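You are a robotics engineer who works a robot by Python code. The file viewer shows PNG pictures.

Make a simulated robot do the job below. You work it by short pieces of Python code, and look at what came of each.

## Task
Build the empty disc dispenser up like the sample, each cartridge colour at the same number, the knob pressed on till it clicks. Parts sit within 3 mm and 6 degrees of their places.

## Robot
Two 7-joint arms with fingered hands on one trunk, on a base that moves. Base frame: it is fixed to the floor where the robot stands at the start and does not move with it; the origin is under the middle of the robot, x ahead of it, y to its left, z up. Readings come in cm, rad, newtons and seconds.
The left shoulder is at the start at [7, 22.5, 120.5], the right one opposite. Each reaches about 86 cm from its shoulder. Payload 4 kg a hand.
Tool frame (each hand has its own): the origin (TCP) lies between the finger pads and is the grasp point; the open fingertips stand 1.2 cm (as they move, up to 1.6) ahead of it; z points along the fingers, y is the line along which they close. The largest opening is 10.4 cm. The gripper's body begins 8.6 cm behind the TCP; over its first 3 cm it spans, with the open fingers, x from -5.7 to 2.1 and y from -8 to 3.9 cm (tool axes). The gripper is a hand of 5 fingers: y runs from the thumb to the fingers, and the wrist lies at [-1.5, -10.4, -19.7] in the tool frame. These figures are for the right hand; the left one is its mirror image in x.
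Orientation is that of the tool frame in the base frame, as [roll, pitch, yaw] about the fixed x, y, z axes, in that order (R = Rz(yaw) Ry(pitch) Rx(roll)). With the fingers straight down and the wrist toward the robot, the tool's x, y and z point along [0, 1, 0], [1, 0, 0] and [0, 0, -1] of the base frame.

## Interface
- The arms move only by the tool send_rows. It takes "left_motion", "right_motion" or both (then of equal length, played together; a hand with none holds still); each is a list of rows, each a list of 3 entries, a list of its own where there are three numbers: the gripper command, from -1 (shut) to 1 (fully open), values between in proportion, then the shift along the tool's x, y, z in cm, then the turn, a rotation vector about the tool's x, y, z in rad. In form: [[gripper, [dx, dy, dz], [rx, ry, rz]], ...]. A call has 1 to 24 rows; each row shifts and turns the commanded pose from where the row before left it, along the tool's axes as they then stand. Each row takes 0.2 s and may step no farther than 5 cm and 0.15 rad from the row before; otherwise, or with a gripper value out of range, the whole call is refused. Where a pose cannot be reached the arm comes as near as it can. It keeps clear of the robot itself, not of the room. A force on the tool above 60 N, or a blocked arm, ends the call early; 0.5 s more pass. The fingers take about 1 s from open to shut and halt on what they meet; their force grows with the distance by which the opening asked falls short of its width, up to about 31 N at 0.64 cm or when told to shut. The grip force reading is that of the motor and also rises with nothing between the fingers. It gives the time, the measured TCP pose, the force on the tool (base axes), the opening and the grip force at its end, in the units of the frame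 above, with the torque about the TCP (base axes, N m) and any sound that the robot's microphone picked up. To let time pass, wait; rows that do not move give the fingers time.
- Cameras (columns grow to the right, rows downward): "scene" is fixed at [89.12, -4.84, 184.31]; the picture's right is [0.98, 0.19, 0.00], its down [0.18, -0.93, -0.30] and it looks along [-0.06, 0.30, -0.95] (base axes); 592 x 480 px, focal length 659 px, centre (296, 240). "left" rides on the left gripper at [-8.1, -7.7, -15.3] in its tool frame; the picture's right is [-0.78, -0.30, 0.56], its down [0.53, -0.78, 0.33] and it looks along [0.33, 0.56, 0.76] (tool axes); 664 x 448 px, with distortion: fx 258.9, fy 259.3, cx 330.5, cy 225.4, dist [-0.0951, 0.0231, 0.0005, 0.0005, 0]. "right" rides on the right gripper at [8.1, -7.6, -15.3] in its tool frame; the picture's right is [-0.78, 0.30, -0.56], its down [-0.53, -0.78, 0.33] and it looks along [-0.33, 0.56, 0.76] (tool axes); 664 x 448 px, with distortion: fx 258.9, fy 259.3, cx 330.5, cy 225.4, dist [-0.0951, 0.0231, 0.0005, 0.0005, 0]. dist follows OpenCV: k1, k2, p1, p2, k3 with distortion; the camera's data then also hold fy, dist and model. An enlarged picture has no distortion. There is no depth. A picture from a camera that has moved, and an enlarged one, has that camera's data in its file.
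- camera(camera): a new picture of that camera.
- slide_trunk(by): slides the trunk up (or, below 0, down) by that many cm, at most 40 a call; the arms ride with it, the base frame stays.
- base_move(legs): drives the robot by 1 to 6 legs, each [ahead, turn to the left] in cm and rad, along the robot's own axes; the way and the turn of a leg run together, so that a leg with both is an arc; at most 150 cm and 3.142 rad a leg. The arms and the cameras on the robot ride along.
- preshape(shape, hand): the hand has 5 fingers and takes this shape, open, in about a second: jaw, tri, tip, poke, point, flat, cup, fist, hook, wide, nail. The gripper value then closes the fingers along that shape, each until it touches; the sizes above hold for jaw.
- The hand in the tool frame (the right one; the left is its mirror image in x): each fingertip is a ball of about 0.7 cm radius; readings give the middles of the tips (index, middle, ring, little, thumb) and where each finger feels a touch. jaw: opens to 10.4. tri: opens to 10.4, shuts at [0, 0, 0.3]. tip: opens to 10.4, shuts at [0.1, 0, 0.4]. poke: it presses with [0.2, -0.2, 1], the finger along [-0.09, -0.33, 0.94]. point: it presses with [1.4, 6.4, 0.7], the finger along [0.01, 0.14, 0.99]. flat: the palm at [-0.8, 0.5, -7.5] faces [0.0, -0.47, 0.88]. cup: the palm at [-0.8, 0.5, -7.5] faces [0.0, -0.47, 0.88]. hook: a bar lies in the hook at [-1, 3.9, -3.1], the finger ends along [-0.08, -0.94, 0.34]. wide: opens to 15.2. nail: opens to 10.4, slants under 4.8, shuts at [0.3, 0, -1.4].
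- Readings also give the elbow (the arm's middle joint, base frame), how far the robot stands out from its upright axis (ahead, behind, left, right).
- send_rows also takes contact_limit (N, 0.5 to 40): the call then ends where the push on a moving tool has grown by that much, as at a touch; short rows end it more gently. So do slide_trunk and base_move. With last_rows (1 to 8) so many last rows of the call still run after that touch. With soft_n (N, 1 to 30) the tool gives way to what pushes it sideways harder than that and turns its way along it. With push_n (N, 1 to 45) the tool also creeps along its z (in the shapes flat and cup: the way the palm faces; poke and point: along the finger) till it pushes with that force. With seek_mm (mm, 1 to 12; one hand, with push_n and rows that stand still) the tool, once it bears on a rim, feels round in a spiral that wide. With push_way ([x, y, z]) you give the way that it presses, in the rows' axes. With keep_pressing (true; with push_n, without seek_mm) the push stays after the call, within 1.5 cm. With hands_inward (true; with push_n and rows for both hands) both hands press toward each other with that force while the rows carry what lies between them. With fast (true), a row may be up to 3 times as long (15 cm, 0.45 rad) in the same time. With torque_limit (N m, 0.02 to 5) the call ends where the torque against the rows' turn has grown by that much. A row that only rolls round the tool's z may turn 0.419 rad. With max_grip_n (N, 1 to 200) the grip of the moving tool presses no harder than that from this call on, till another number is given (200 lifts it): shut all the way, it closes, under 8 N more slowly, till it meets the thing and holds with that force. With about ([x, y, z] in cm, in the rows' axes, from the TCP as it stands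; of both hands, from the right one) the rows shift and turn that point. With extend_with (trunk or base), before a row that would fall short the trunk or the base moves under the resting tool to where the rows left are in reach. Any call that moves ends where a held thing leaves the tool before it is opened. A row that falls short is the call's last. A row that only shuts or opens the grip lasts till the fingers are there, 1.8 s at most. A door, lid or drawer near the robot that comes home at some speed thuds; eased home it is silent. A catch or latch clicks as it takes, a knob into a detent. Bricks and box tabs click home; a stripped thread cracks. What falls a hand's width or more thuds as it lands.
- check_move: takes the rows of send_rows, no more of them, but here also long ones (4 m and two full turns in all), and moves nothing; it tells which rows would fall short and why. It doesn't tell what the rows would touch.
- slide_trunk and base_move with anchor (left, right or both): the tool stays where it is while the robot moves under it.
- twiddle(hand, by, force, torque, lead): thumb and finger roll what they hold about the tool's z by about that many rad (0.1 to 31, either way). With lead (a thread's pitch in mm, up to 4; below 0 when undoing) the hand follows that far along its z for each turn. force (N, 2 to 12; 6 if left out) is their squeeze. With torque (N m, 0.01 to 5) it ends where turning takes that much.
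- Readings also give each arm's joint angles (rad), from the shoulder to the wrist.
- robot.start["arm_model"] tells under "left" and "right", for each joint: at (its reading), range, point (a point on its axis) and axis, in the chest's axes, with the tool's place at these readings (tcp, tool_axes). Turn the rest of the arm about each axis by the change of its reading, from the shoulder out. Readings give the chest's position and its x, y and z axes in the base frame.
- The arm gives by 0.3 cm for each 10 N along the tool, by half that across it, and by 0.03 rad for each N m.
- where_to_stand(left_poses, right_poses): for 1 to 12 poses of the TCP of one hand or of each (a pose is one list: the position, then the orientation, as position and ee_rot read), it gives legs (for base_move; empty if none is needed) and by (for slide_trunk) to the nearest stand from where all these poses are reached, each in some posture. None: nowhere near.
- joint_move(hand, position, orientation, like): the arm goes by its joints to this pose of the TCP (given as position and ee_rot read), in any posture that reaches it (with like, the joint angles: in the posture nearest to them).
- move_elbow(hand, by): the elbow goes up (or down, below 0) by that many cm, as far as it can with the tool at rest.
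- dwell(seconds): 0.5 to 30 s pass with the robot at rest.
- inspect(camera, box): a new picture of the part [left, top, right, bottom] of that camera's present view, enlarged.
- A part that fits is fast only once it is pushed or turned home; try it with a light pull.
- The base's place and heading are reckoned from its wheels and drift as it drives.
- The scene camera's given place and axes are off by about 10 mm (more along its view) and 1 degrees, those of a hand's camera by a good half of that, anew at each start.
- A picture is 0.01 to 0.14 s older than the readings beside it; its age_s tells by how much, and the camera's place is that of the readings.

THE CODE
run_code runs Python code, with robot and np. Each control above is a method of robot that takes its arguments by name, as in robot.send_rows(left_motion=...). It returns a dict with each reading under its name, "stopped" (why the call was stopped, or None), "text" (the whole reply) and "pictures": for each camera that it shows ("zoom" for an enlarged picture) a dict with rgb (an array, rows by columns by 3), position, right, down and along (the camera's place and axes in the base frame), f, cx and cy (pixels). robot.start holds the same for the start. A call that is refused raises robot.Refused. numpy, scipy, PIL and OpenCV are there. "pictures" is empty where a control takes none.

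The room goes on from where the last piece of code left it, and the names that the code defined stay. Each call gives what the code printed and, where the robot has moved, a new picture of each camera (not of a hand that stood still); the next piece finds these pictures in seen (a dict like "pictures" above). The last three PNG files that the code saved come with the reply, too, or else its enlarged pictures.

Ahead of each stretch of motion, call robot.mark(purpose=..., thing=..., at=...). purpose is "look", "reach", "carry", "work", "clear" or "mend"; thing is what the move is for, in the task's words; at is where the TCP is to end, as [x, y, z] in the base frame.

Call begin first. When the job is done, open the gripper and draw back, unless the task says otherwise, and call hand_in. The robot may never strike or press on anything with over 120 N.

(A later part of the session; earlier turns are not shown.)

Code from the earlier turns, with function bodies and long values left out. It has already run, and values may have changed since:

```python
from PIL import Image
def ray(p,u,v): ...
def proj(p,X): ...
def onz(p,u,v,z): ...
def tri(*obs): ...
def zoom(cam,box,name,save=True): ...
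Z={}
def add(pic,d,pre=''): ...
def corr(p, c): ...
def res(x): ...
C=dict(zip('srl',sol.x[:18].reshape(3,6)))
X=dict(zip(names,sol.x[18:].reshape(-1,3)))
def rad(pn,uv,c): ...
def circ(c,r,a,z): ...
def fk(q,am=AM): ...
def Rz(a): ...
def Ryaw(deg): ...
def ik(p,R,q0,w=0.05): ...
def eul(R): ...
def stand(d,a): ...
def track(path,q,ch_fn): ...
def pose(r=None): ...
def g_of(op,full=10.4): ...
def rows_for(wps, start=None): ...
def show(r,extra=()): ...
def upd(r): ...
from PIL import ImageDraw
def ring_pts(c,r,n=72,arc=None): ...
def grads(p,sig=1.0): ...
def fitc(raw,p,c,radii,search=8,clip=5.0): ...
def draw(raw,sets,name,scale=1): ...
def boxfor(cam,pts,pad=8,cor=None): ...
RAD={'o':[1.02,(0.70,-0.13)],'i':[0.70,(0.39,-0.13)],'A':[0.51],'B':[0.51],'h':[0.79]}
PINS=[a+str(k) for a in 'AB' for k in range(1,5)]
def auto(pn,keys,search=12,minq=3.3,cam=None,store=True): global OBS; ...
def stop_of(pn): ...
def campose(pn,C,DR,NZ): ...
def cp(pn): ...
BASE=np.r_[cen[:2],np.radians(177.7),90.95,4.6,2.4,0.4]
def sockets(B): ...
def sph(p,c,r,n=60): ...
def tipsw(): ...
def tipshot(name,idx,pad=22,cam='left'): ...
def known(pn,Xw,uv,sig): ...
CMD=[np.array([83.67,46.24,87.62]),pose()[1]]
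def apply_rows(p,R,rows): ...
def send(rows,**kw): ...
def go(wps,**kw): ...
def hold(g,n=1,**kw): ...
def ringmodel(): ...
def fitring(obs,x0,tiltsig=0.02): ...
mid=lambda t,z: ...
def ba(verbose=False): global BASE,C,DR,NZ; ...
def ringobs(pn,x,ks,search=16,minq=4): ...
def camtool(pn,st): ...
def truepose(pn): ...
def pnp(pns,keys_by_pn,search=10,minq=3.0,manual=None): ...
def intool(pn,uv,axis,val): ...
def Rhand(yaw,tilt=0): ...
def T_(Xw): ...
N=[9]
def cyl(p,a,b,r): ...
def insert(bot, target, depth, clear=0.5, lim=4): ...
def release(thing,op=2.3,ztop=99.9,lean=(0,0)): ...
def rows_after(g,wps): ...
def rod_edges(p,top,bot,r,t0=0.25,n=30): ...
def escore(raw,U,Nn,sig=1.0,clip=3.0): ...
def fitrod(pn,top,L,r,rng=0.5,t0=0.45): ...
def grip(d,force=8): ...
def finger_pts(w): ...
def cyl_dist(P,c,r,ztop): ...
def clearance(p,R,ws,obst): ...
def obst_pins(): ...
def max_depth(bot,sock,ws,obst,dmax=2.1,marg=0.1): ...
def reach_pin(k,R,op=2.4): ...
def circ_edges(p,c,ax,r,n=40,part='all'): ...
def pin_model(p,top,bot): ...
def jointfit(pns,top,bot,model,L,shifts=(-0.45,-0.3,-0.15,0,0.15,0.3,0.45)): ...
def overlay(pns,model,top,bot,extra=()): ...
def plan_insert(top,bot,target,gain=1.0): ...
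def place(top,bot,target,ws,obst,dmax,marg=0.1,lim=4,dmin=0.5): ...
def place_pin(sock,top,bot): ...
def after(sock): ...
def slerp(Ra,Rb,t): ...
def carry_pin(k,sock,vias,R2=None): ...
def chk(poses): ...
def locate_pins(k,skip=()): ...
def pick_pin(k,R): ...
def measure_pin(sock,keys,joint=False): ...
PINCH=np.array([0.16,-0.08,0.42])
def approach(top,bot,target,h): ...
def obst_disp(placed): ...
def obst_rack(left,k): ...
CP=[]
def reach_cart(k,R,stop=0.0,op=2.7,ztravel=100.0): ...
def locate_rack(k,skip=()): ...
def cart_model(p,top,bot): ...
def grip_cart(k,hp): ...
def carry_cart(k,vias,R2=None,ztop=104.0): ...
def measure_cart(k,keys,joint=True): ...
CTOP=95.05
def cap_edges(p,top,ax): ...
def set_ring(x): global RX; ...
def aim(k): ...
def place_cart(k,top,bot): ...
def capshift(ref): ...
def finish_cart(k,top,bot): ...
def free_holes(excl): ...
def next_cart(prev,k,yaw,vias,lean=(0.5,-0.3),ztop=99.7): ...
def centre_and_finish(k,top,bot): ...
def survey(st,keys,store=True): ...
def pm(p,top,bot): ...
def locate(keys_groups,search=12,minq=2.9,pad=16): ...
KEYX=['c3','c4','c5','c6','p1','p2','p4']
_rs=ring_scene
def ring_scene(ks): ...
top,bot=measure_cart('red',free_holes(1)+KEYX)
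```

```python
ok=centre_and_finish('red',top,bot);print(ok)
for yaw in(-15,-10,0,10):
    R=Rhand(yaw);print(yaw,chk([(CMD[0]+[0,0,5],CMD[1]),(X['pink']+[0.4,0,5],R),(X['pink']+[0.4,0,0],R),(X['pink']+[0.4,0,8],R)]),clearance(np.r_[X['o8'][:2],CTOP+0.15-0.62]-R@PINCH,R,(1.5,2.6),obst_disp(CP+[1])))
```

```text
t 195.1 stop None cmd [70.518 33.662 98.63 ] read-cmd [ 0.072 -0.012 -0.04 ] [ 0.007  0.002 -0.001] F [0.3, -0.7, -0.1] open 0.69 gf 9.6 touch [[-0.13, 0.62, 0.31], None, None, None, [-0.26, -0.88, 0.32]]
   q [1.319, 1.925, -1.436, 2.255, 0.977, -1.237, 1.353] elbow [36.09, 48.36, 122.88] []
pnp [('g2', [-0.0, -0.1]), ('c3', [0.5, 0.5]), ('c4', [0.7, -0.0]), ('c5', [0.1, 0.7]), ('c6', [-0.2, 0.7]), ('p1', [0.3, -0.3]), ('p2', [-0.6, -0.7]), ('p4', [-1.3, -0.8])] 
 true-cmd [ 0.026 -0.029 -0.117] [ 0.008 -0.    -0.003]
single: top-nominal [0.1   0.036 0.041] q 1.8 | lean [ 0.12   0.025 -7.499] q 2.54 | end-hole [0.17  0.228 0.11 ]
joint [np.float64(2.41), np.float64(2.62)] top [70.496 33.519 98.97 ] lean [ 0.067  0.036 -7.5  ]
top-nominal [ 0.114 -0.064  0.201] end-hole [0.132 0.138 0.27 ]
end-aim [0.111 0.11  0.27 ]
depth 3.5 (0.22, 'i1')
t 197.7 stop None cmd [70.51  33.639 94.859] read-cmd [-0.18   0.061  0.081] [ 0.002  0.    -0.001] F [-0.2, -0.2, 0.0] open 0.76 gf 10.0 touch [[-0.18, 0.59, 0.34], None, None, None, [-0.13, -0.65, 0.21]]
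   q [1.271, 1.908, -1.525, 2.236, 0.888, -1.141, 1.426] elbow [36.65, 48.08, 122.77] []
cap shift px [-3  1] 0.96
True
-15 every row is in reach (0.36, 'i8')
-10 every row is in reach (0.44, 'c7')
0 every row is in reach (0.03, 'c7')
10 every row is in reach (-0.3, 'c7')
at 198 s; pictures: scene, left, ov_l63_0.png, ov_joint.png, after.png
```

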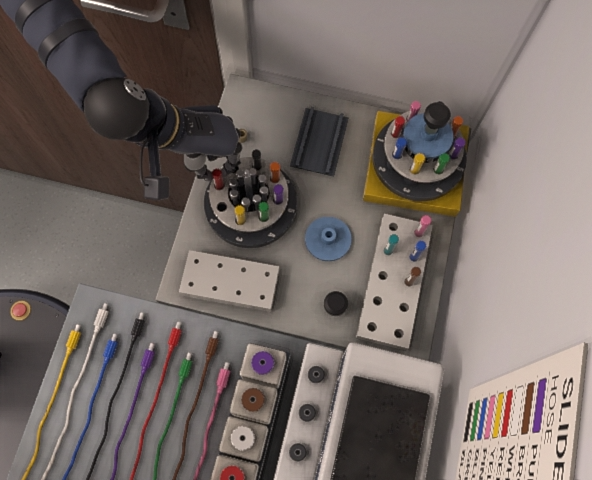

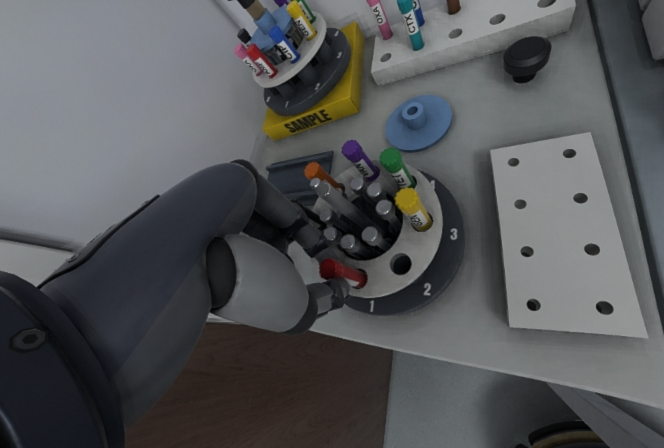

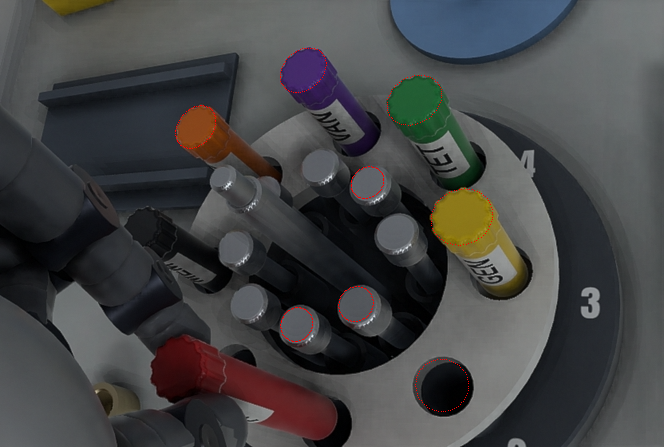

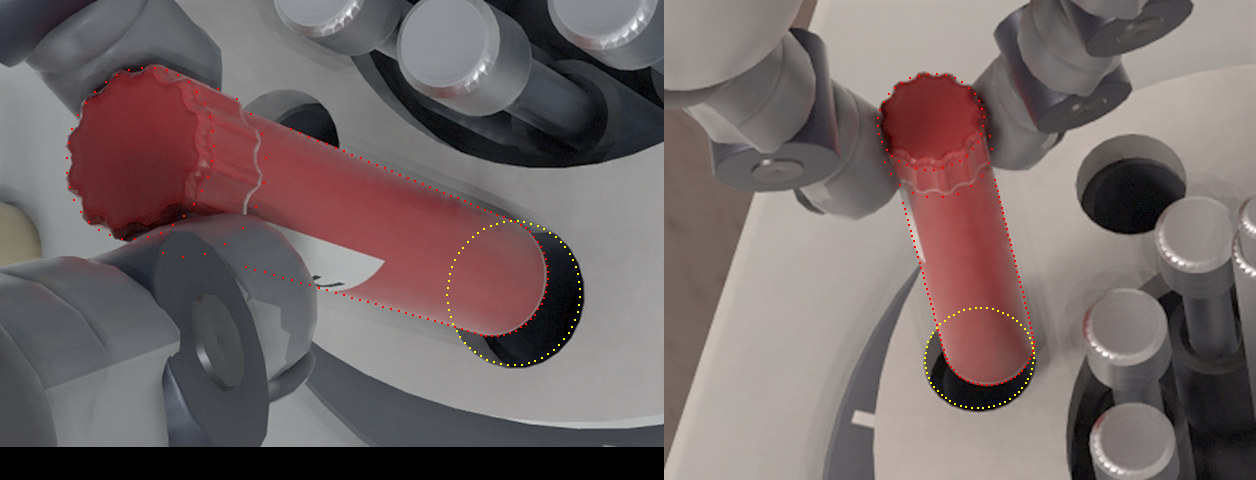

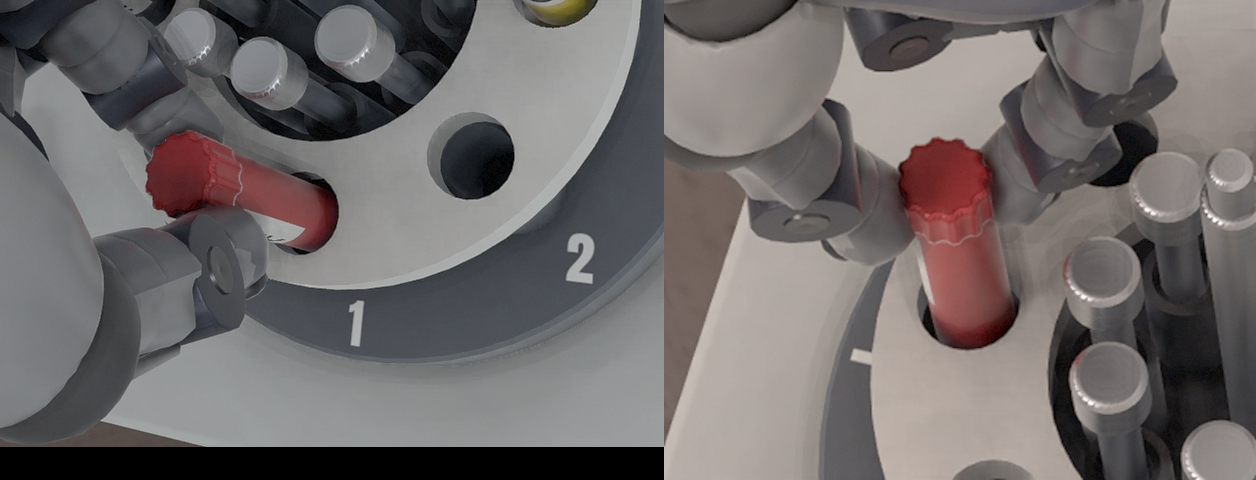

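```python
RB=np.array([-0.25,-0.08,-0.15]);BIAS=np.array([-0.2,-0.08,-0.05])
top,bot=next_cart('red','pink',-12,[[101.4,33.3,101.5],[97,33.6,103.0],[88,35.2,103.5],[76,37.4,103.6],[72.6,36.9,103.1]],lean=(0.0,0.0),ztop=100.4)
```

```text
t 199.8 stop None cmd [ 70.51   33.639 100.4  ] read-cmd [-0.21   0.121  0.03 ] [ 0.002 -0.001 -0.002] F [0.3, 0.9, 0.0] open 2.53 gf 0.1 touch None
   q [1.389, 1.934, -1.433, 2.255, 1.03, -1.285, 1.306] elbow [35.59, 48.12, 122.29] []
pick clearance (2.5, 'blue')
t 203.3 stop None cmd [101.896  33.295  94.025] read-cmd [-0.226 -0.045 -0.285] [ 0.001  0.006 -0.005] F [-0.8, 0.2, -0.2] open 2.52 gf 0.0 touch None
   q [1.311, 0.977, -1.262, 0.599, 1.614, -0.89, -0.34] elbow [61.12, 33.36, 116.02] []
pnp [('blue', [-1.0, -0.2]), ('rgreen', [1.2, -0.0]), ('teal', [0.0, -0.2]), ('brown', [-0.4, -0.5]), ('rblack', [0.1, 0.3]), ('ryellow', [0.1, 0.5]), ('rred', [0.1, 0.5])] 
 true-cmd [-0.257 -0.064 -0.232] [ 0.001  0.009 -0.006]
correction [ 0.01  -0.016  0.082] n 7
t 205.0 stop None cmd [101.906  33.279  94.107] read-cmd [-0.146 -0.109 -0.267] [ 0.001  0.006 -0.005] F [0.4, -0.8, 0.7] open 0.75 gf 10.1 touch [[-0.19, 0.45, 0.37], None, None, None, [0.11, -0.84, 0.3]]
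   q [1.312, 0.977, -1.264, 0.599, 1.613, -0.892, -0.337] elbow [61.12, 33.36, 116.02] []
pnp [('blue', [-0.7, -0.4]), ('rgreen', [0.8, 0.0]), ('teal', [-0.1, -0.1]), ('brown', [-0.5, -0.5]), ('rblack', [0.2, 0.2]), ('ryellow', [0.0, 0.4]), ('rred', [0.3, 0.3]), ('rpurple', [-0.1, 0.3])] 
 true-cmd [-0.243 -0.121 -0.247] [ 0.002  0.008 -0.005]
top moved -0.06 0.06 q 1.88 top in tool [ 0.258 -0.183 -0.214]
ring-base [-0.08 -0.08] deg 0.12 [2, 8] res 0.4
t 209.1 stop None cmd [72.282 36.486 99.236] read-cmd [-0.132  0.094  0.094] [ 0.001  0.006 -0.005] F [-0.3, -0.4, 0.3] open 0.75 gf 10.0 touch [[-0.09, 0.55, 0.37], None, None, None, [-0.02, -0.83, 0.25]]
   q [1.422, 2.019, -1.529, 2.004, 1.494, -0.827, 0.162] elbow [32.71, 48.53, 122.51] []
pnp [('g2', [0.5, -0.3]), ('c3', [0.3, 0.7]), ('c4', [0.7, -0.4]), ('c5', [-0.2, 0.7]), ('p1', [-0.0, 0.8]), ('p2', [-0.5, -1.0]), ('p4', [-1.8, -0.3])] 
 true-cmd [-0.096 -0.087 -0.055] [ 0.     0.006 -0.003]
single: top-nominal [ 0.018 -0.038 -0.005] q 2.14 | lean [-0.136 -0.1   -7.498] q 2.68 | end-hole [ 0.041 -0.055  0.693]
joint [np.float64(2.36), np.float64(2.51)] top [72.05  36.628 99.538] lean [-0.205 -0.133 -7.496]
top-nominal [-0.012 -0.061  0.143] end-hole [-0.058 -0.111  0.842]
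end-aim [-0.077 -0.143  0.842]
at 209 s; pictures: scene, left, ov_l65_0.png, ov_l66_0.png, ov_joint.png
```

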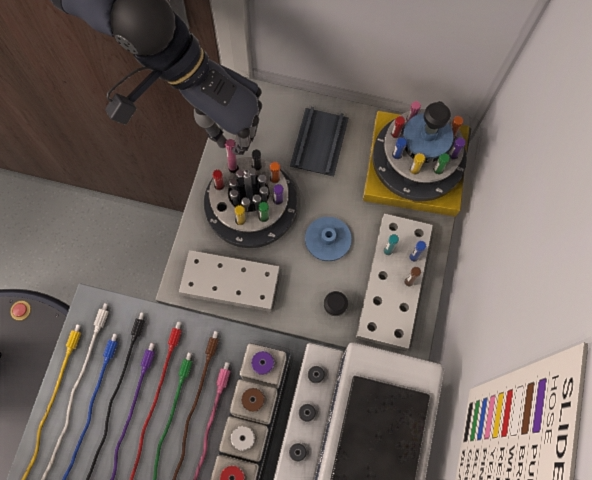

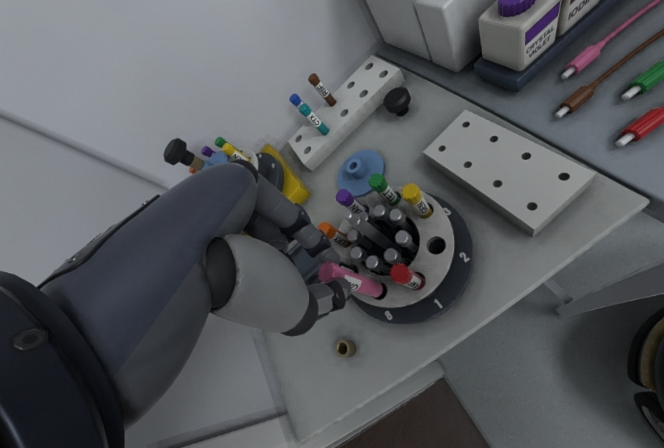

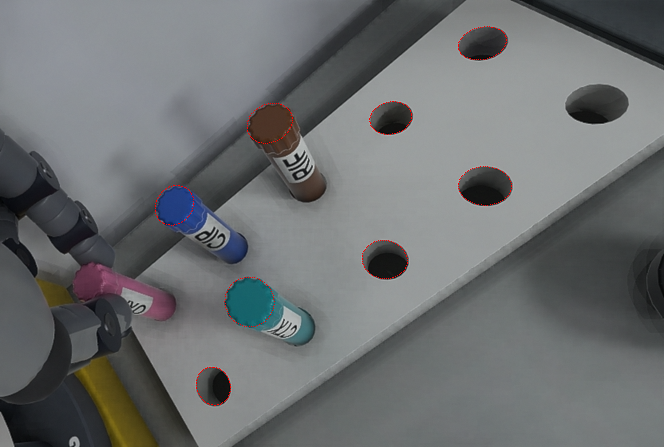

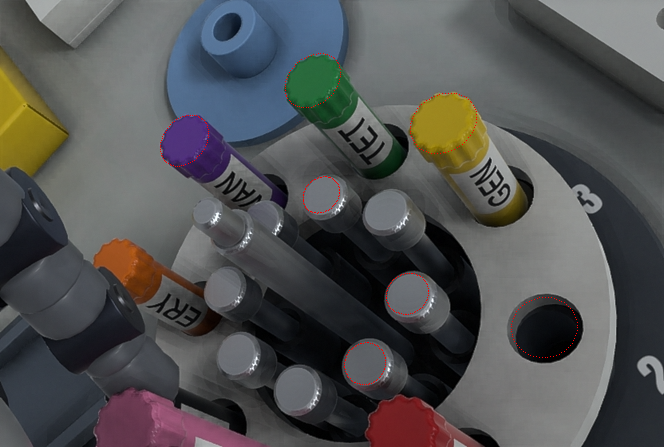

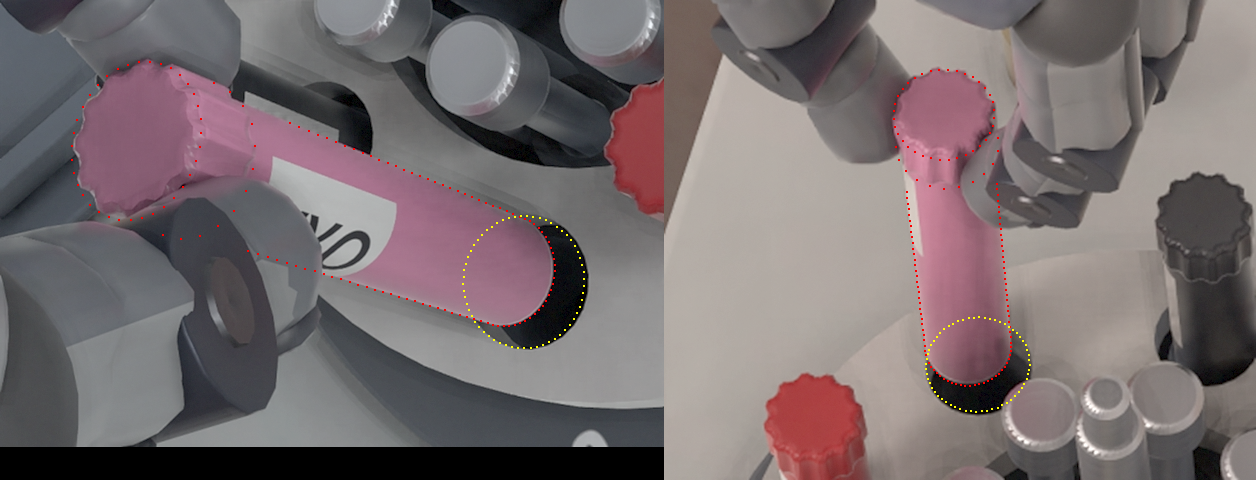

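```python
if centre_and_finish('pink',top,bot):
    RB=np.array([-0.2,-0.1,-0.15]);BIAS=np.array([-0.1,-0.08,-0.08])
    KEYX=['c3','c4','c5','c6','p1','p2','p4','p5','p8']
    top,bot=next_cart('pink','blue',20,[[101.3,29.3,102.4],[97.5,28.6,103.2],[88,27,103.5],[76,27.6,103.6],[72.5,29.6,103.1]],lean=(0.0,0.0),ztop=100.4)
```

```text
t 209.6 stop None cmd [72.163 36.502 98.718] read-cmd [-0.213 -0.052 -0.088] [ 0.008  0.002 -0.006] F [0.7, -0.3, 0.7] open 0.75 gf 9.8 touch [[-0.09, 0.53, 0.37], None, None, None, [0.01, -0.84, 0.29]]
   q [1.414, 2.035, -1.555, 2.037, 1.426, -0.777, 0.199] elbow [32.23, 48.56, 122.35] []
pnp [('g2', [0.2, -0.5]), ('c3', [0.6, 0.5]), ('c4', [0.6, -0.2]), ('c5', [0.1, 0.7]), ('p1', [-0.0, 0.6]), ('p2', [-1.8, -1.4]), ('p4', [-1.4, 0.1])] 
 true-cmd [-0.195 -0.094 -0.164] [ 0.008  0.003 -0.002]
single: top-nominal [ 0.051 -0.059  0.007] q 2.16 | lean [ 0.013  0.1   -7.499] q 2.72 | end-hole [-0.001  0.127  0.079]
joint [np.float64(2.41), np.float64(2.51)] top [71.833 36.634 98.903] lean [ 0.032  0.054 -7.5  ]
top-nominal [-0.005 -0.059  0.131] end-hole [-0.039  0.081  0.203]
end-aim [-0.057  0.05   0.203]
depth 3.5 (0.28, 'i8')
t 212.2 stop None cmd [72.286 36.561 95.016] read-cmd [-0.236  0.009 -0.196] [ 0.002  0.006 -0.003] F [0.4, 0.4, -0.3] open 0.75 gf 10.1 touch [[-0.09, 0.52, 0.36], None, None, None, [0.03, -0.8, 0.26]]
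   q [1.41, 2.009, -1.669, 2.007, 1.375, -0.674, 0.216] elbow [33.19, 48.59, 122.15] []
cap shift px [0 0] 0.6
t 214.5 stop None cmd [ 72.286  36.561 100.4  ] read-cmd [ 0.004  0.149 -0.11 ] [ 0.004  0.007 -0.004] F [0.0, 0.6, -0.4] open 2.75 gf 0.1 touch None
   q [1.421, 2.039, -1.499, 2.026, 1.484, -0.834, 0.168] elbow [32.27, 48.26, 122.74] []
pick clearance (0.55, 'teal')
t 217.6 stop None cmd [101.79   29.356  94.027] read-cmd [-0.28  -0.046 -0.157] [ 0.    -0.001 -0.007] F [-0.1, -0.1, 0.0] open 2.75 gf 0.1 touch None
   q [1.37, 0.998, -1.44, 0.937, 1.065, -0.976, 0.782] elbow [60.83, 33.91, 116.73] []
pnp [('blue', [-0.7, -0.2]), ('brown', [-0.6, -0.1]), ('rblack', [0.6, -0.2]), ('rpink', [0.9, -0.2]), ('ryellow', [-0.4, 1.1]), ('rred', [0.4, 0.2])] 
 true-cmd [-0.254 -0.048 -0.085] [-0.002  0.001 -0.006]
correction [ 0.054 -0.052 -0.065] n 6
t 219.3 stop None cmd [101.843  29.304  93.962] read-cmd [-0.303 -0.014 -0.122] [ 0.    -0.001 -0.005] F [0.4, 0.3, -0.1] open 1.12 gf 9.5 touch [[-0.06, 0.56, 0.46], None, None, None, [-0.02, -0.82, 0.32]]
   q [1.37, 0.998, -1.44, 0.937, 1.065, -0.974, 0.782] elbow [60.83, 33.91, 116.73] []
pnp [('brown', [-1.1, -1.3]), ('teal', [-0.1, 0.1]), ('rblack', [0.3, -0.2]), ('ryellow', [0.2, 0.3]), ('rred', [0.9, 0.1]), ('rpurple', [-0.4, 0.4])] 
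 true-cmd [-0.28  -0.01  -0.092] [ 0.     0.001 -0.005]
top moved -0.06 0.03 q 1.89 top in tool [ 0.164 -0.115 -0.207]
ring-base [-0.072 -0.1  ] deg -0.03 [2] res 0.0
t 223.5 stop None cmd [71.982 30.167 99.273] read-cmd [-0.252  0.083 -0.043] [ 0.001  0.003 -0.006] F [0.2, 0.5, 0.1] open 1.12 gf 10.4 touch [[-0.16, 0.67, 0.34], None, None, None, [0.0, -0.77, 0.22]]
   q [1.438, 1.859, -1.508, 2.279, 0.953, -1.244, 1.237] elbow [38.03, 47.87, 121.39] []
pnp [('c3', [0.2, 0.5]), ('c4', [0.4, -1.0]), ('c5', [-0.0, 0.5]), ('p4', [-1.8, -1.5]), ('p5', [0.0, 0.4])] 
 true-cmd [-0.229 -0.045 -0.082] [ 0.002  0.003 -0.004]
single: top-nominal [ 0.023 -0.025 -0.01 ] q 2.14 | lean [-0.141  0.002 -7.499] q 2.75 | end-hole [-0.173  0.094  0.69 ]
joint [np.float64(2.41), np.float64(2.64)] top [71.616 30.256 99.371] lean [-0.132 -0.034 -7.499]
top-nominal [ 0.025  0.019 -0.028] end-hole [-0.162  0.102  0.672]
end-aim [-0.187  0.073  0.672]
at 224 s; pictures: scene, left, ov_l69_0.png, ov_l70_0.png, ov_joint.png
```

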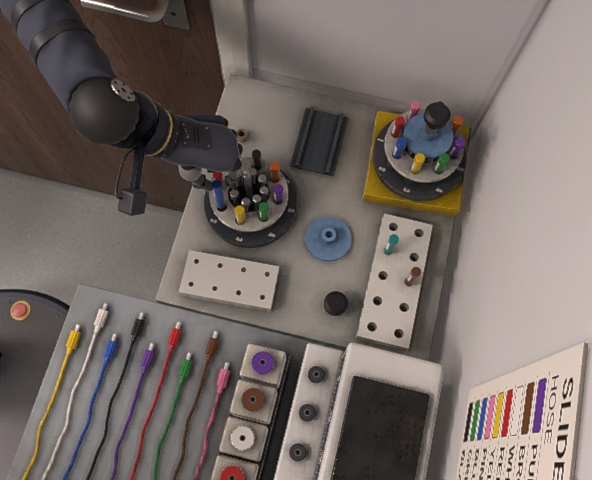

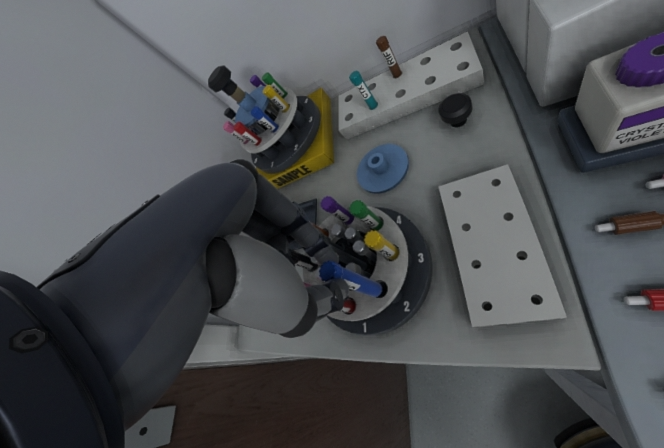

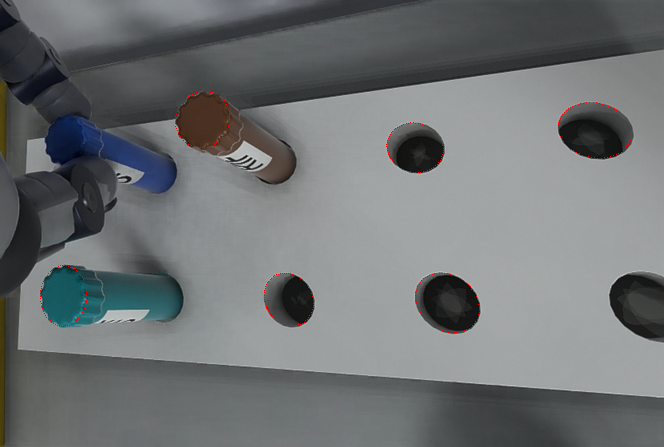

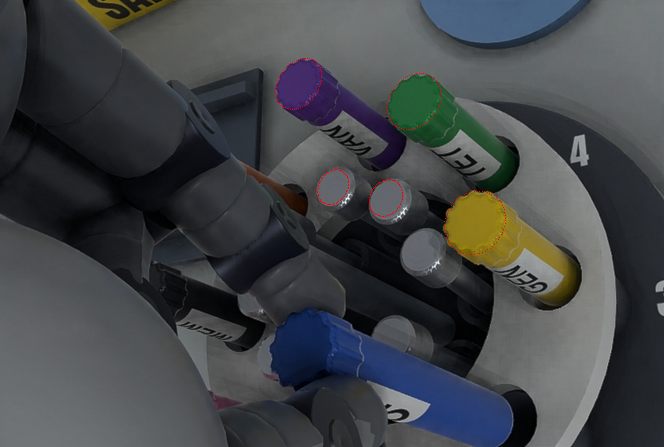

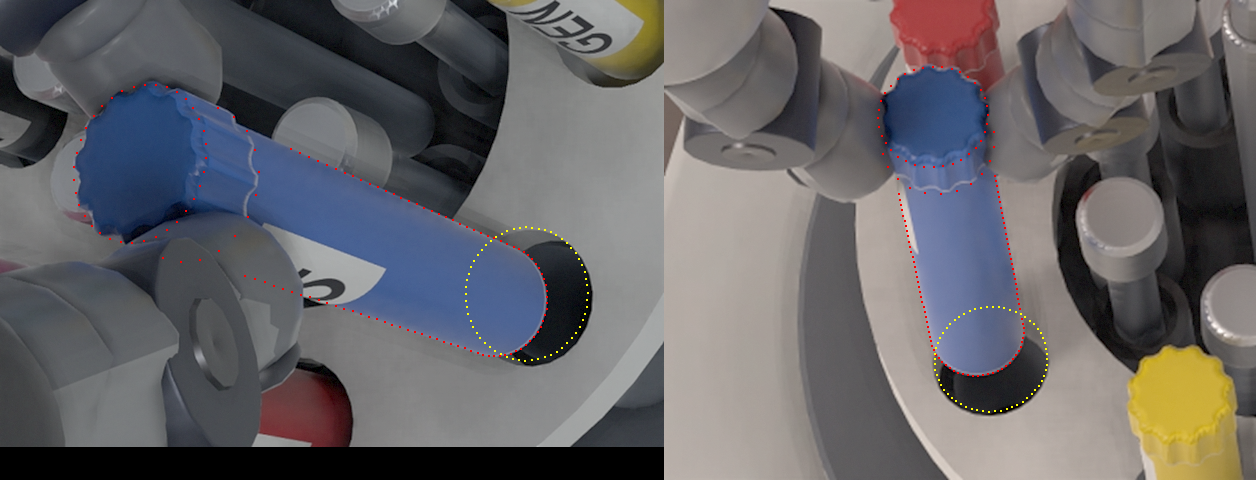

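```python
print(X['hub'],X['knob'],X['bush'])
RAD['hub']=[1.09,(0.55,-0.1)];RAD['knob']=[1.25];RAD['bush']=[0.91,(0.56,-0.1)]
def stereo(st,k,c,radii,padl=26,pads=26,search=12):
    ln=st+'_m';zoom('left',boxfor('left',[c],padl,C['l']),ln,False);zoom('scene',boxfor('scene',[c],pads,C['s']),'s_m',False)
    o=[]
    for pn in(ln,'s_m'):
        uv,b,s,U=fitc(Z[pn],cp(pn),c,radii,search,clip=3);o.append((cp(pn),*uv));print(b,round(s,2),end=' ')
    P,e=tri(*o);print(k,P,e);return P,[ln,'s_m']
def circles(pns,items,name):
    ims=[]
    for a in pns:
        p=cp(a);im=Image.fromarray((255*(Z[a]['rgb']/255.)**0.55).astype(np.uint8));d=ImageDraw.Draw(im)
        for c,r,col in items:
            for u,v in proj(p,ring_pts(c,r,70)): d.rectangle([u-.5,v-.5,u+.5,v+.5],fill=col)
        ims.append(im)
    o=Image.new('RGB',(sum(i.width for i in ims),480));x=0
    for i in ims: o.paste(i,(x,0));x+=i.width
    o.save(name+'.png')
P,pns=stereo('l70','hub',X['hub'],RAD['hub'],30,26,20);HUB=P
circles(pns,[(P,1.09,'red'),(P-[0,0,1.8],3.57,'yellow'),(P-[0,0,2.3],3.57,'cyan'),(P-[0,0,1.8],1.09,'yellow')],'m_hub')
P,pns=stereo('l70','knob',X['knob'],RAD['knob'],22,15,24);KN=P
circles(pns,[(P,1.25,'red'),(P-[0,0,0.5],1.8,'yellow'),(P-[0,0,1.4],1.8,'cyan'),(P-[0,0,3.0],1.0,'lime')],'m_knob')
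```

```text
[88.145 30.276 88.192] [91.193 19.929 88.807] [70.976 44.62  87.476]
[-1.     0.375] 2.48 [0.875 0.375] 2.82 hub [88.16  30.292 88.171] [0.01, 0.01]
[  0.875 -10.   ] 1.82 [5.  2.5] 1.82 knob [91.241 19.892 88.906] [0.0, 0.0]
at 224 s; pictures: m_hub.png, m_knob.png
```

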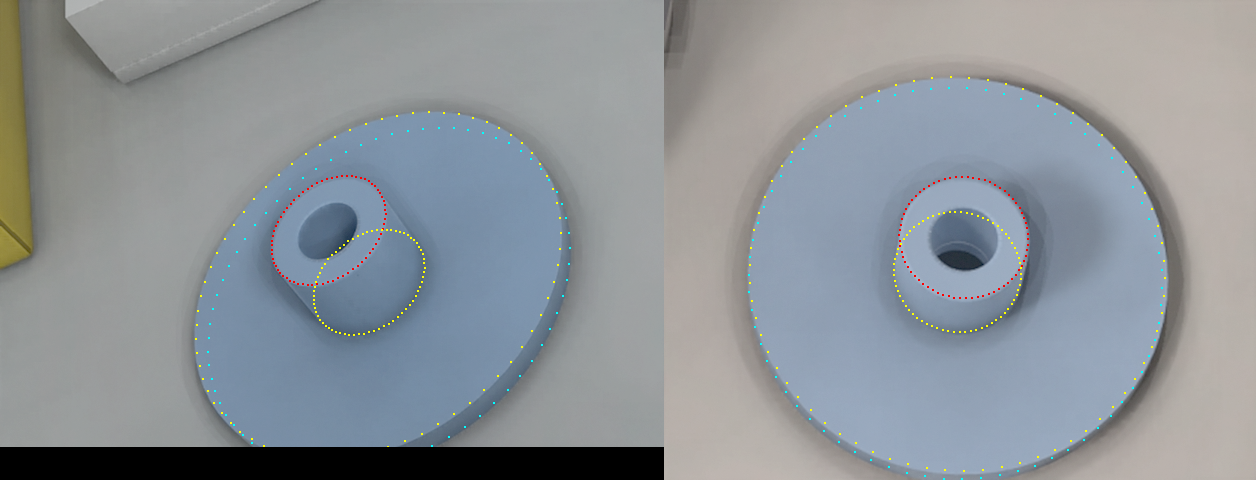

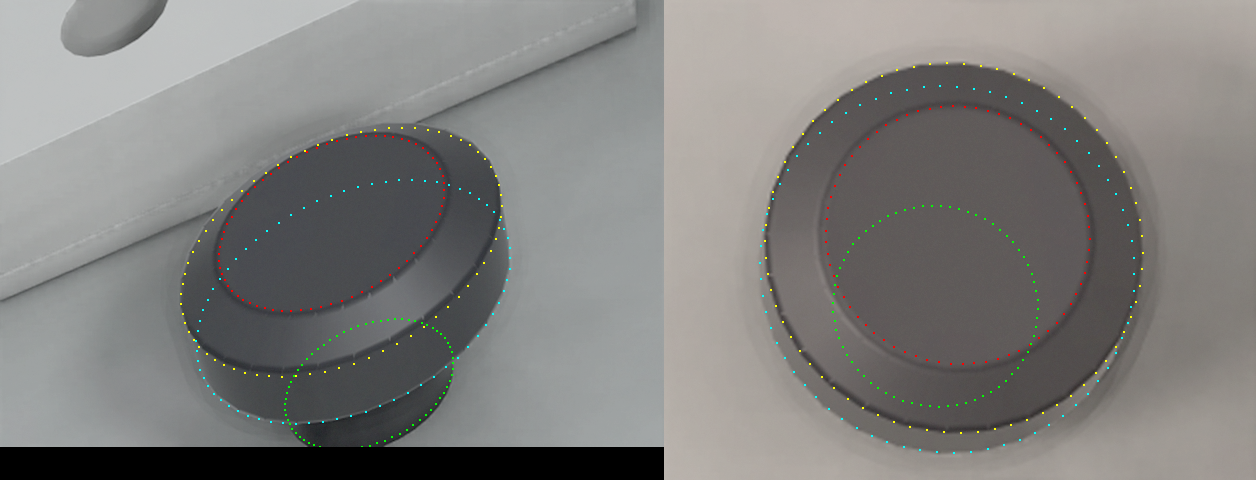

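```python
X['hub']=HUB;X['knob']=KN
KEYX=['c3','c4','c5','p5','qA1','qA2','qA3','qA4']
ok=centre_and_finish('blue',top,bot);print(ok)
```

```text
t 224.0 stop None cmd [72.04  30.06  98.924] read-cmd [-0.25   0.13   0.006] [ 0.     0.005 -0.004] F [0.9, 0.8, -0.7] open 1.12 gf 10.0 touch [[-0.04, 0.59, 0.39], None, None, None, [0.06, -0.81, 0.22]]
   q [1.431, 1.862, -1.522, 2.29, 0.918, -1.23, 1.262] elbow [37.87, 48.1, 121.09] []
pnp [('c3', [0.4, 0.4]), ('c4', [0.3, -0.2]), ('c5', [-0.1, 0.3]), ('p5', [-0.2, 0.5]), ('qA1', [-0.4, 0.2]), ('qA2', [-0.2, -0.3]), ('qA3', [-0.0, -0.6]), ('qA4', [0.3, -0.5])] 
 true-cmd [-0.244 -0.034 -0.073] [ 0.     0.002 -0.003]
single: top-nominal [ 0.021 -0.021 -0.008] q 2.16 | lean [-0.     0.012 -7.5  ] q 2.75 | end-hole [0.004 0.011 0.349]
joint [np.float64(2.43), np.float64(2.65)] top [71.645 30.131 99.072] lean [ 0.004 -0.006 -7.5  ]
top-nominal [ 0.017 -0.009  0.016] end-hole [0.004 0.005 0.372]
end-aim [-0.021 -0.023  0.372]
depth 3.5 (0.29, 'i2')
t 226.6 stop None cmd [72.113 30.13  95.052] read-cmd [-0.203  0.04  -0.062] [-0.001  0.004 -0.004] F [0.5, -0.6, 0.1] open 1.05 gf 10.3 touch [[-0.19, 0.63, 0.44], None, None, None, [-0.04, -0.79, 0.31]]
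   q [1.368, 1.84, -1.614, 2.271, 0.798, -1.134, 1.354] elbow [38.47, 48.21, 121.63] []
cap shift px [-63 -37] 0.6
False
at 227 s; pictures: scene, left, ov_l71_0.png, ov_joint.png, after.png
```

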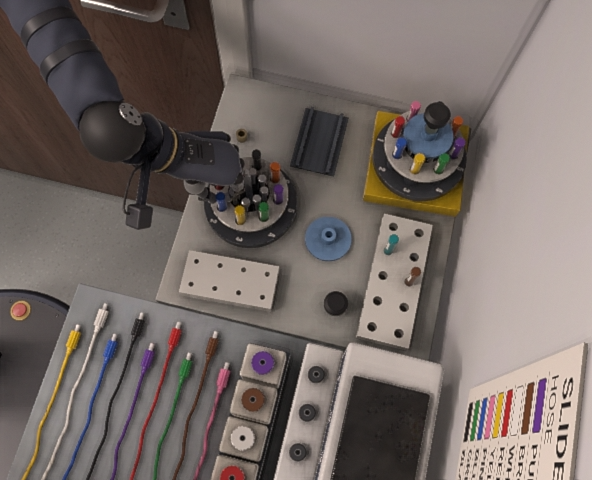

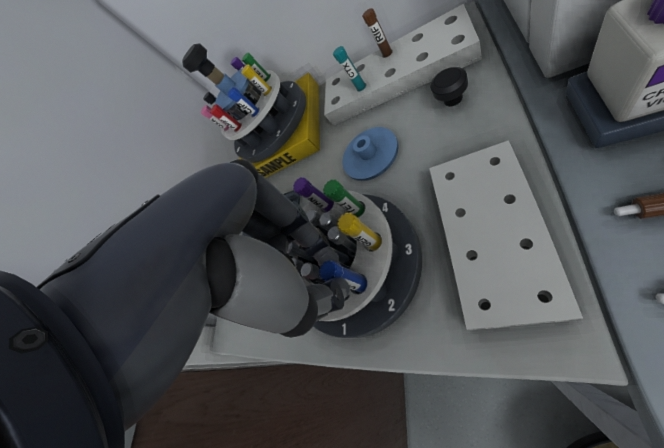

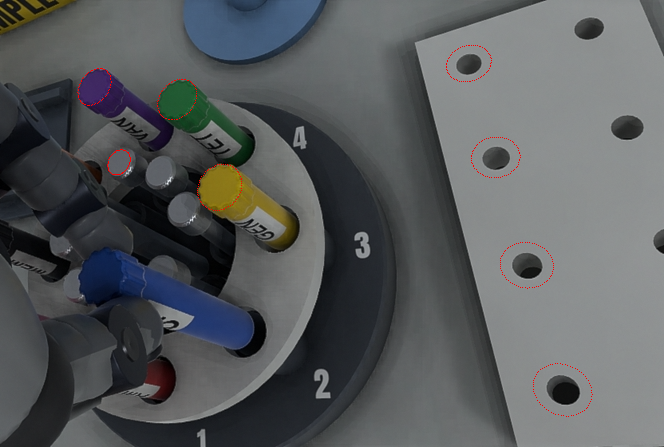

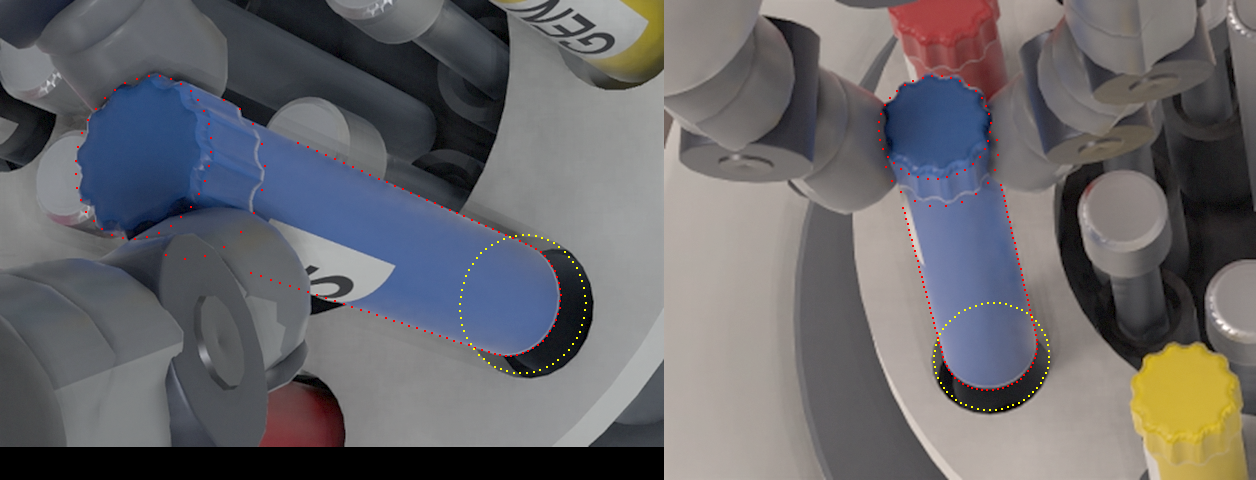

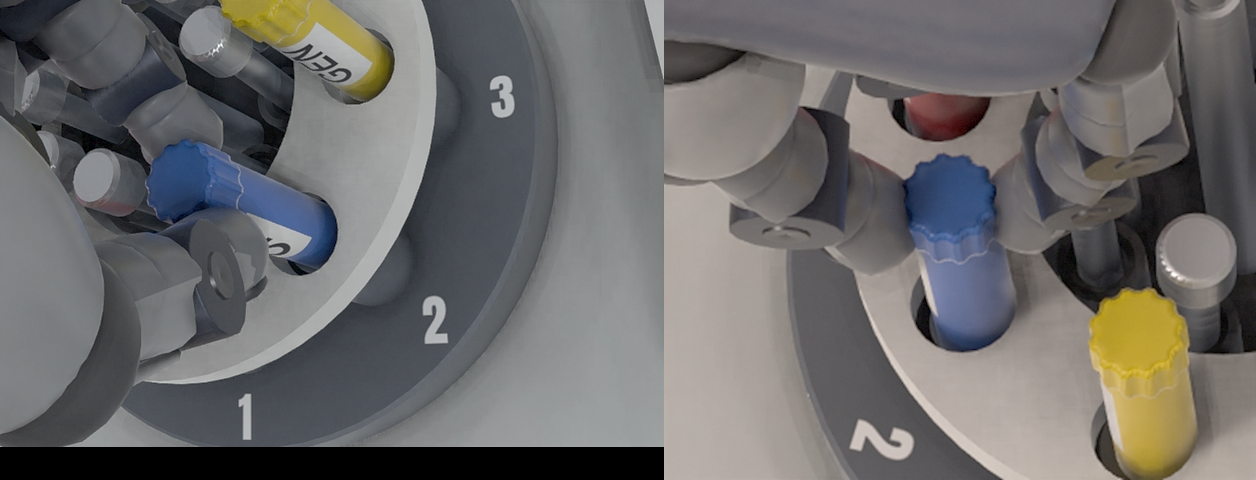

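```python
release('blue cartridge',2.6,99.9,(0.3,-0.4));CP.append(2)
ob,(pt,Rt)=locate([['c3','c4','c5','qA1','qA2','qA3','qA4','qB2','qB3']],14,3.6,20)
survey('l%d'%N[0],['p2','p3','p4','p5','c2','c3','c4','c5'],False)
```

```text
t 228.7 stop None cmd [72.413 29.73  99.9  ] read-cmd [-0.193  0.03  -0.11 ] [-0.001  0.004 -0.004] F [-0.4, -0.4, -0.3] open 2.67 gf 0.1 touch None
   q [1.415, 1.843, -1.47, 2.285, 0.946, -1.257, 1.257] elbow [38.81, 48.17, 121.43] []
pnp [('c3', [0.2, 1.1]), ('c4', [0.3, -0.1]), ('c5', [-0.0, 0.3]), ('qA1', [-0.5, 0.3]), ('qA2', [-0.1, -0.2]), ('qA3', [-0.1, -0.4]), ('qA4', [0.3, -0.2]), ('qB2', [-0.2, 0.1]), ('qB3', [0.1, -0.5])] 
 true-cmd [-0.208 -0.146 -0.063] [-0.     0.001 -0.003]
p2 z 93.42 lean [-0.05   0.087] 0.02 [np.float64(3.3), np.float64(2.9)]
p3 z 93.41 lean [ 0.28  -0.065] 0.02 [np.float64(3.5), np.float64(3.5)]
p4 z 93.41 lean [0.05  0.116] 0.03 [np.float64(3.4), np.float64(3.5)]
p5 z 93.45 lean [-0.    -0.012] 0.02 [np.float64(3.4), np.float64(3.5)]
c2 z 95.02 lean [0.04  0.017] 0.02 [np.float64(3.1), np.float64(3.5)]
c3 z 95.08 lean [ 0.05 -0.01] 0.01 [np.float64(3.5), np.float64(3.8)]
c4 z 95.07 lean [0.016 0.011] 0.01 [np.float64(3.2), np.float64(3.5)]
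c5 z 95.08 lean [ 0.057 -0.   ] 0.01 [np.float64(3.3), np.float64(3.2)]
at 229 s; pictures: scene, left, ov_l72_0.png, ov_l72_s.png, ov_s_v.png
```

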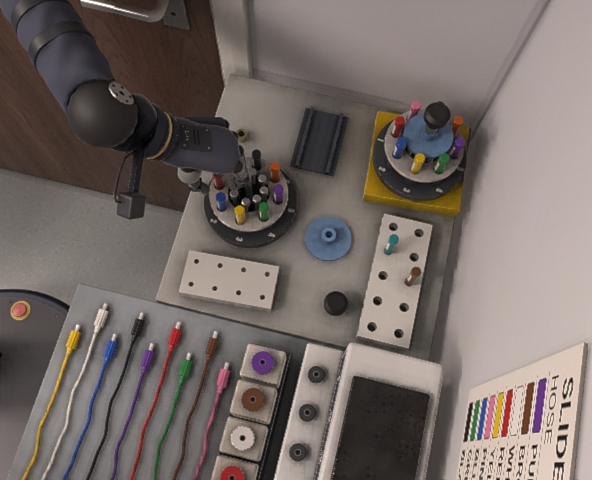

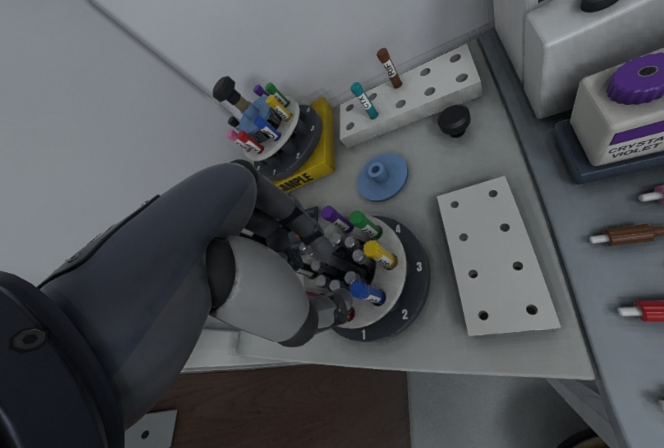

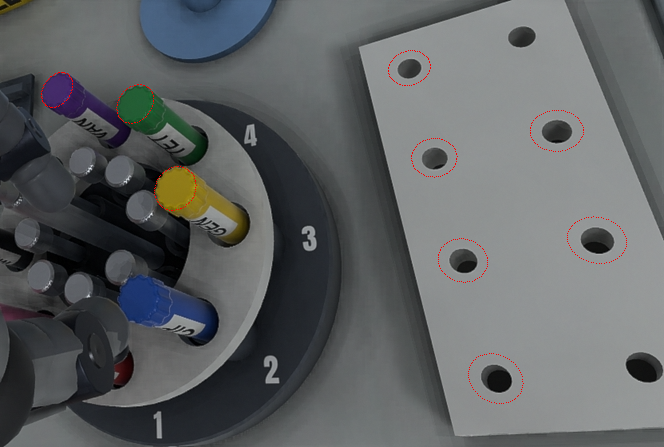

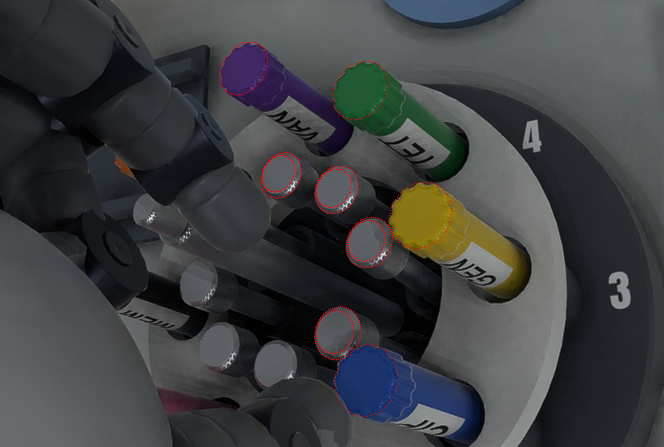

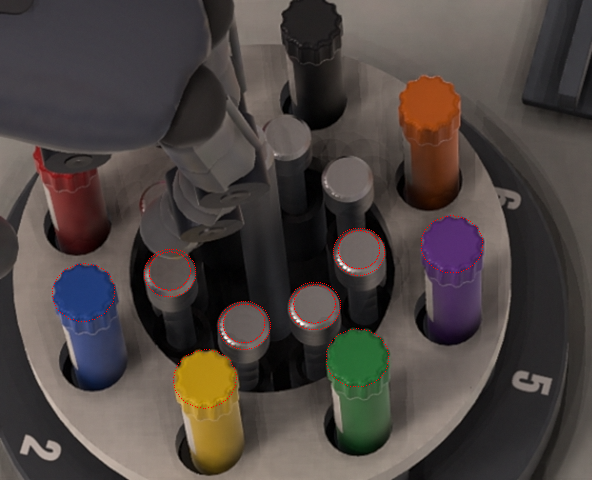

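```python
PW=np.array([0.14,-0.1,0.36])
R=Rhand(20,-12);hp=X['hub']-[0,0,0.72];RB=np.array([-0.2,-0.1,-0.1])
fin=np.r_[BASE[:2],93.47+0.15+2.3-0.72]-R@PW
print('final clearance',clearance(fin,R,(2.2,3.2),[o for o in obst_disp(CP) if o[0][0] in 'cs']))
tcp=hp-R@PW-RB;p0=CMD[0].copy();R1=CMD[1].copy()
robot.mark(purpose='reach',thing='blue plate',at=tcp.tolist())
wp=[([77,29.5,100.3],slerp(R1,R,0.3),g_of(3.4),2.6),([85.5,30,97.3],slerp(R1,R,0.8),None,3.3),(tcp+[-0.3,0,5],R,None,3),(tcp+[0,0,1.5],R,None,2),(tcp,R,None,0.8)]
rows=rows_for(wp,tuple(CMD));c=robot.check_move(left_motion=rows)['text'];assert c.startswith('every'),c
r=send(rows);print(r['left_fingertips'])
X['rim']=X['hub']-[0,0,1.8];RAD['rim']=[3.57];RAD['hub']=[1.08,0.56];RAD['knob']=[1.29,(1.8,-0.45)]
ob,(pt,Rt)=locate([['hub','knob','rorange','rred','rblack','rpurple','qA4','qB4']],14,3.0,24)
print('hub in tool',Rt.T@(hp-pt))
tipshot('l%d_t'%N[0],[0,4],40)
```

```text
final clearance (0.58, 'shaft')
t 231.4 stop None cmd [88.476 30.367 87.932] read-cmd [-0.376  0.083 -0.182] [ 0.005  0.005 -0.003] F [-0.1, -0.5, 0.6] open 3.26 gf 0.1 touch None
   q [1.201, 1.447, -1.585, 1.585, 0.949, -0.689, 1.262] elbow [50.33, 43.75, 118.59] []
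[[-0.03, 2.34, 0.42], [0.78, -0.37, -4.75], [2.51, -0.71, -5.5], [3.57, -0.73, -6.2], [-0.07, -2.53, 0.31]]
pnp [('hub', [-0.8, 0.0]), ('knob', [-2.2, 1.1]), ('rorange', [0.5, -0.1]), ('rred', [0.3, 0.0]), ('rblack', [-0.0, 0.1]), ('rpurple', [0.1, -0.2]), ('qA4', [-0.0, -0.4]), ('qB4', [0.3, -0.1])] 
 true-cmd [-0.356  0.085 -0.1  ] [ 0.007  0.006 -0.002]
hub in tool [-0.086 -0.016  0.406]
at 231 s; pictures: scene, left, ov_l73_0.png, ov_l73_t.png
```

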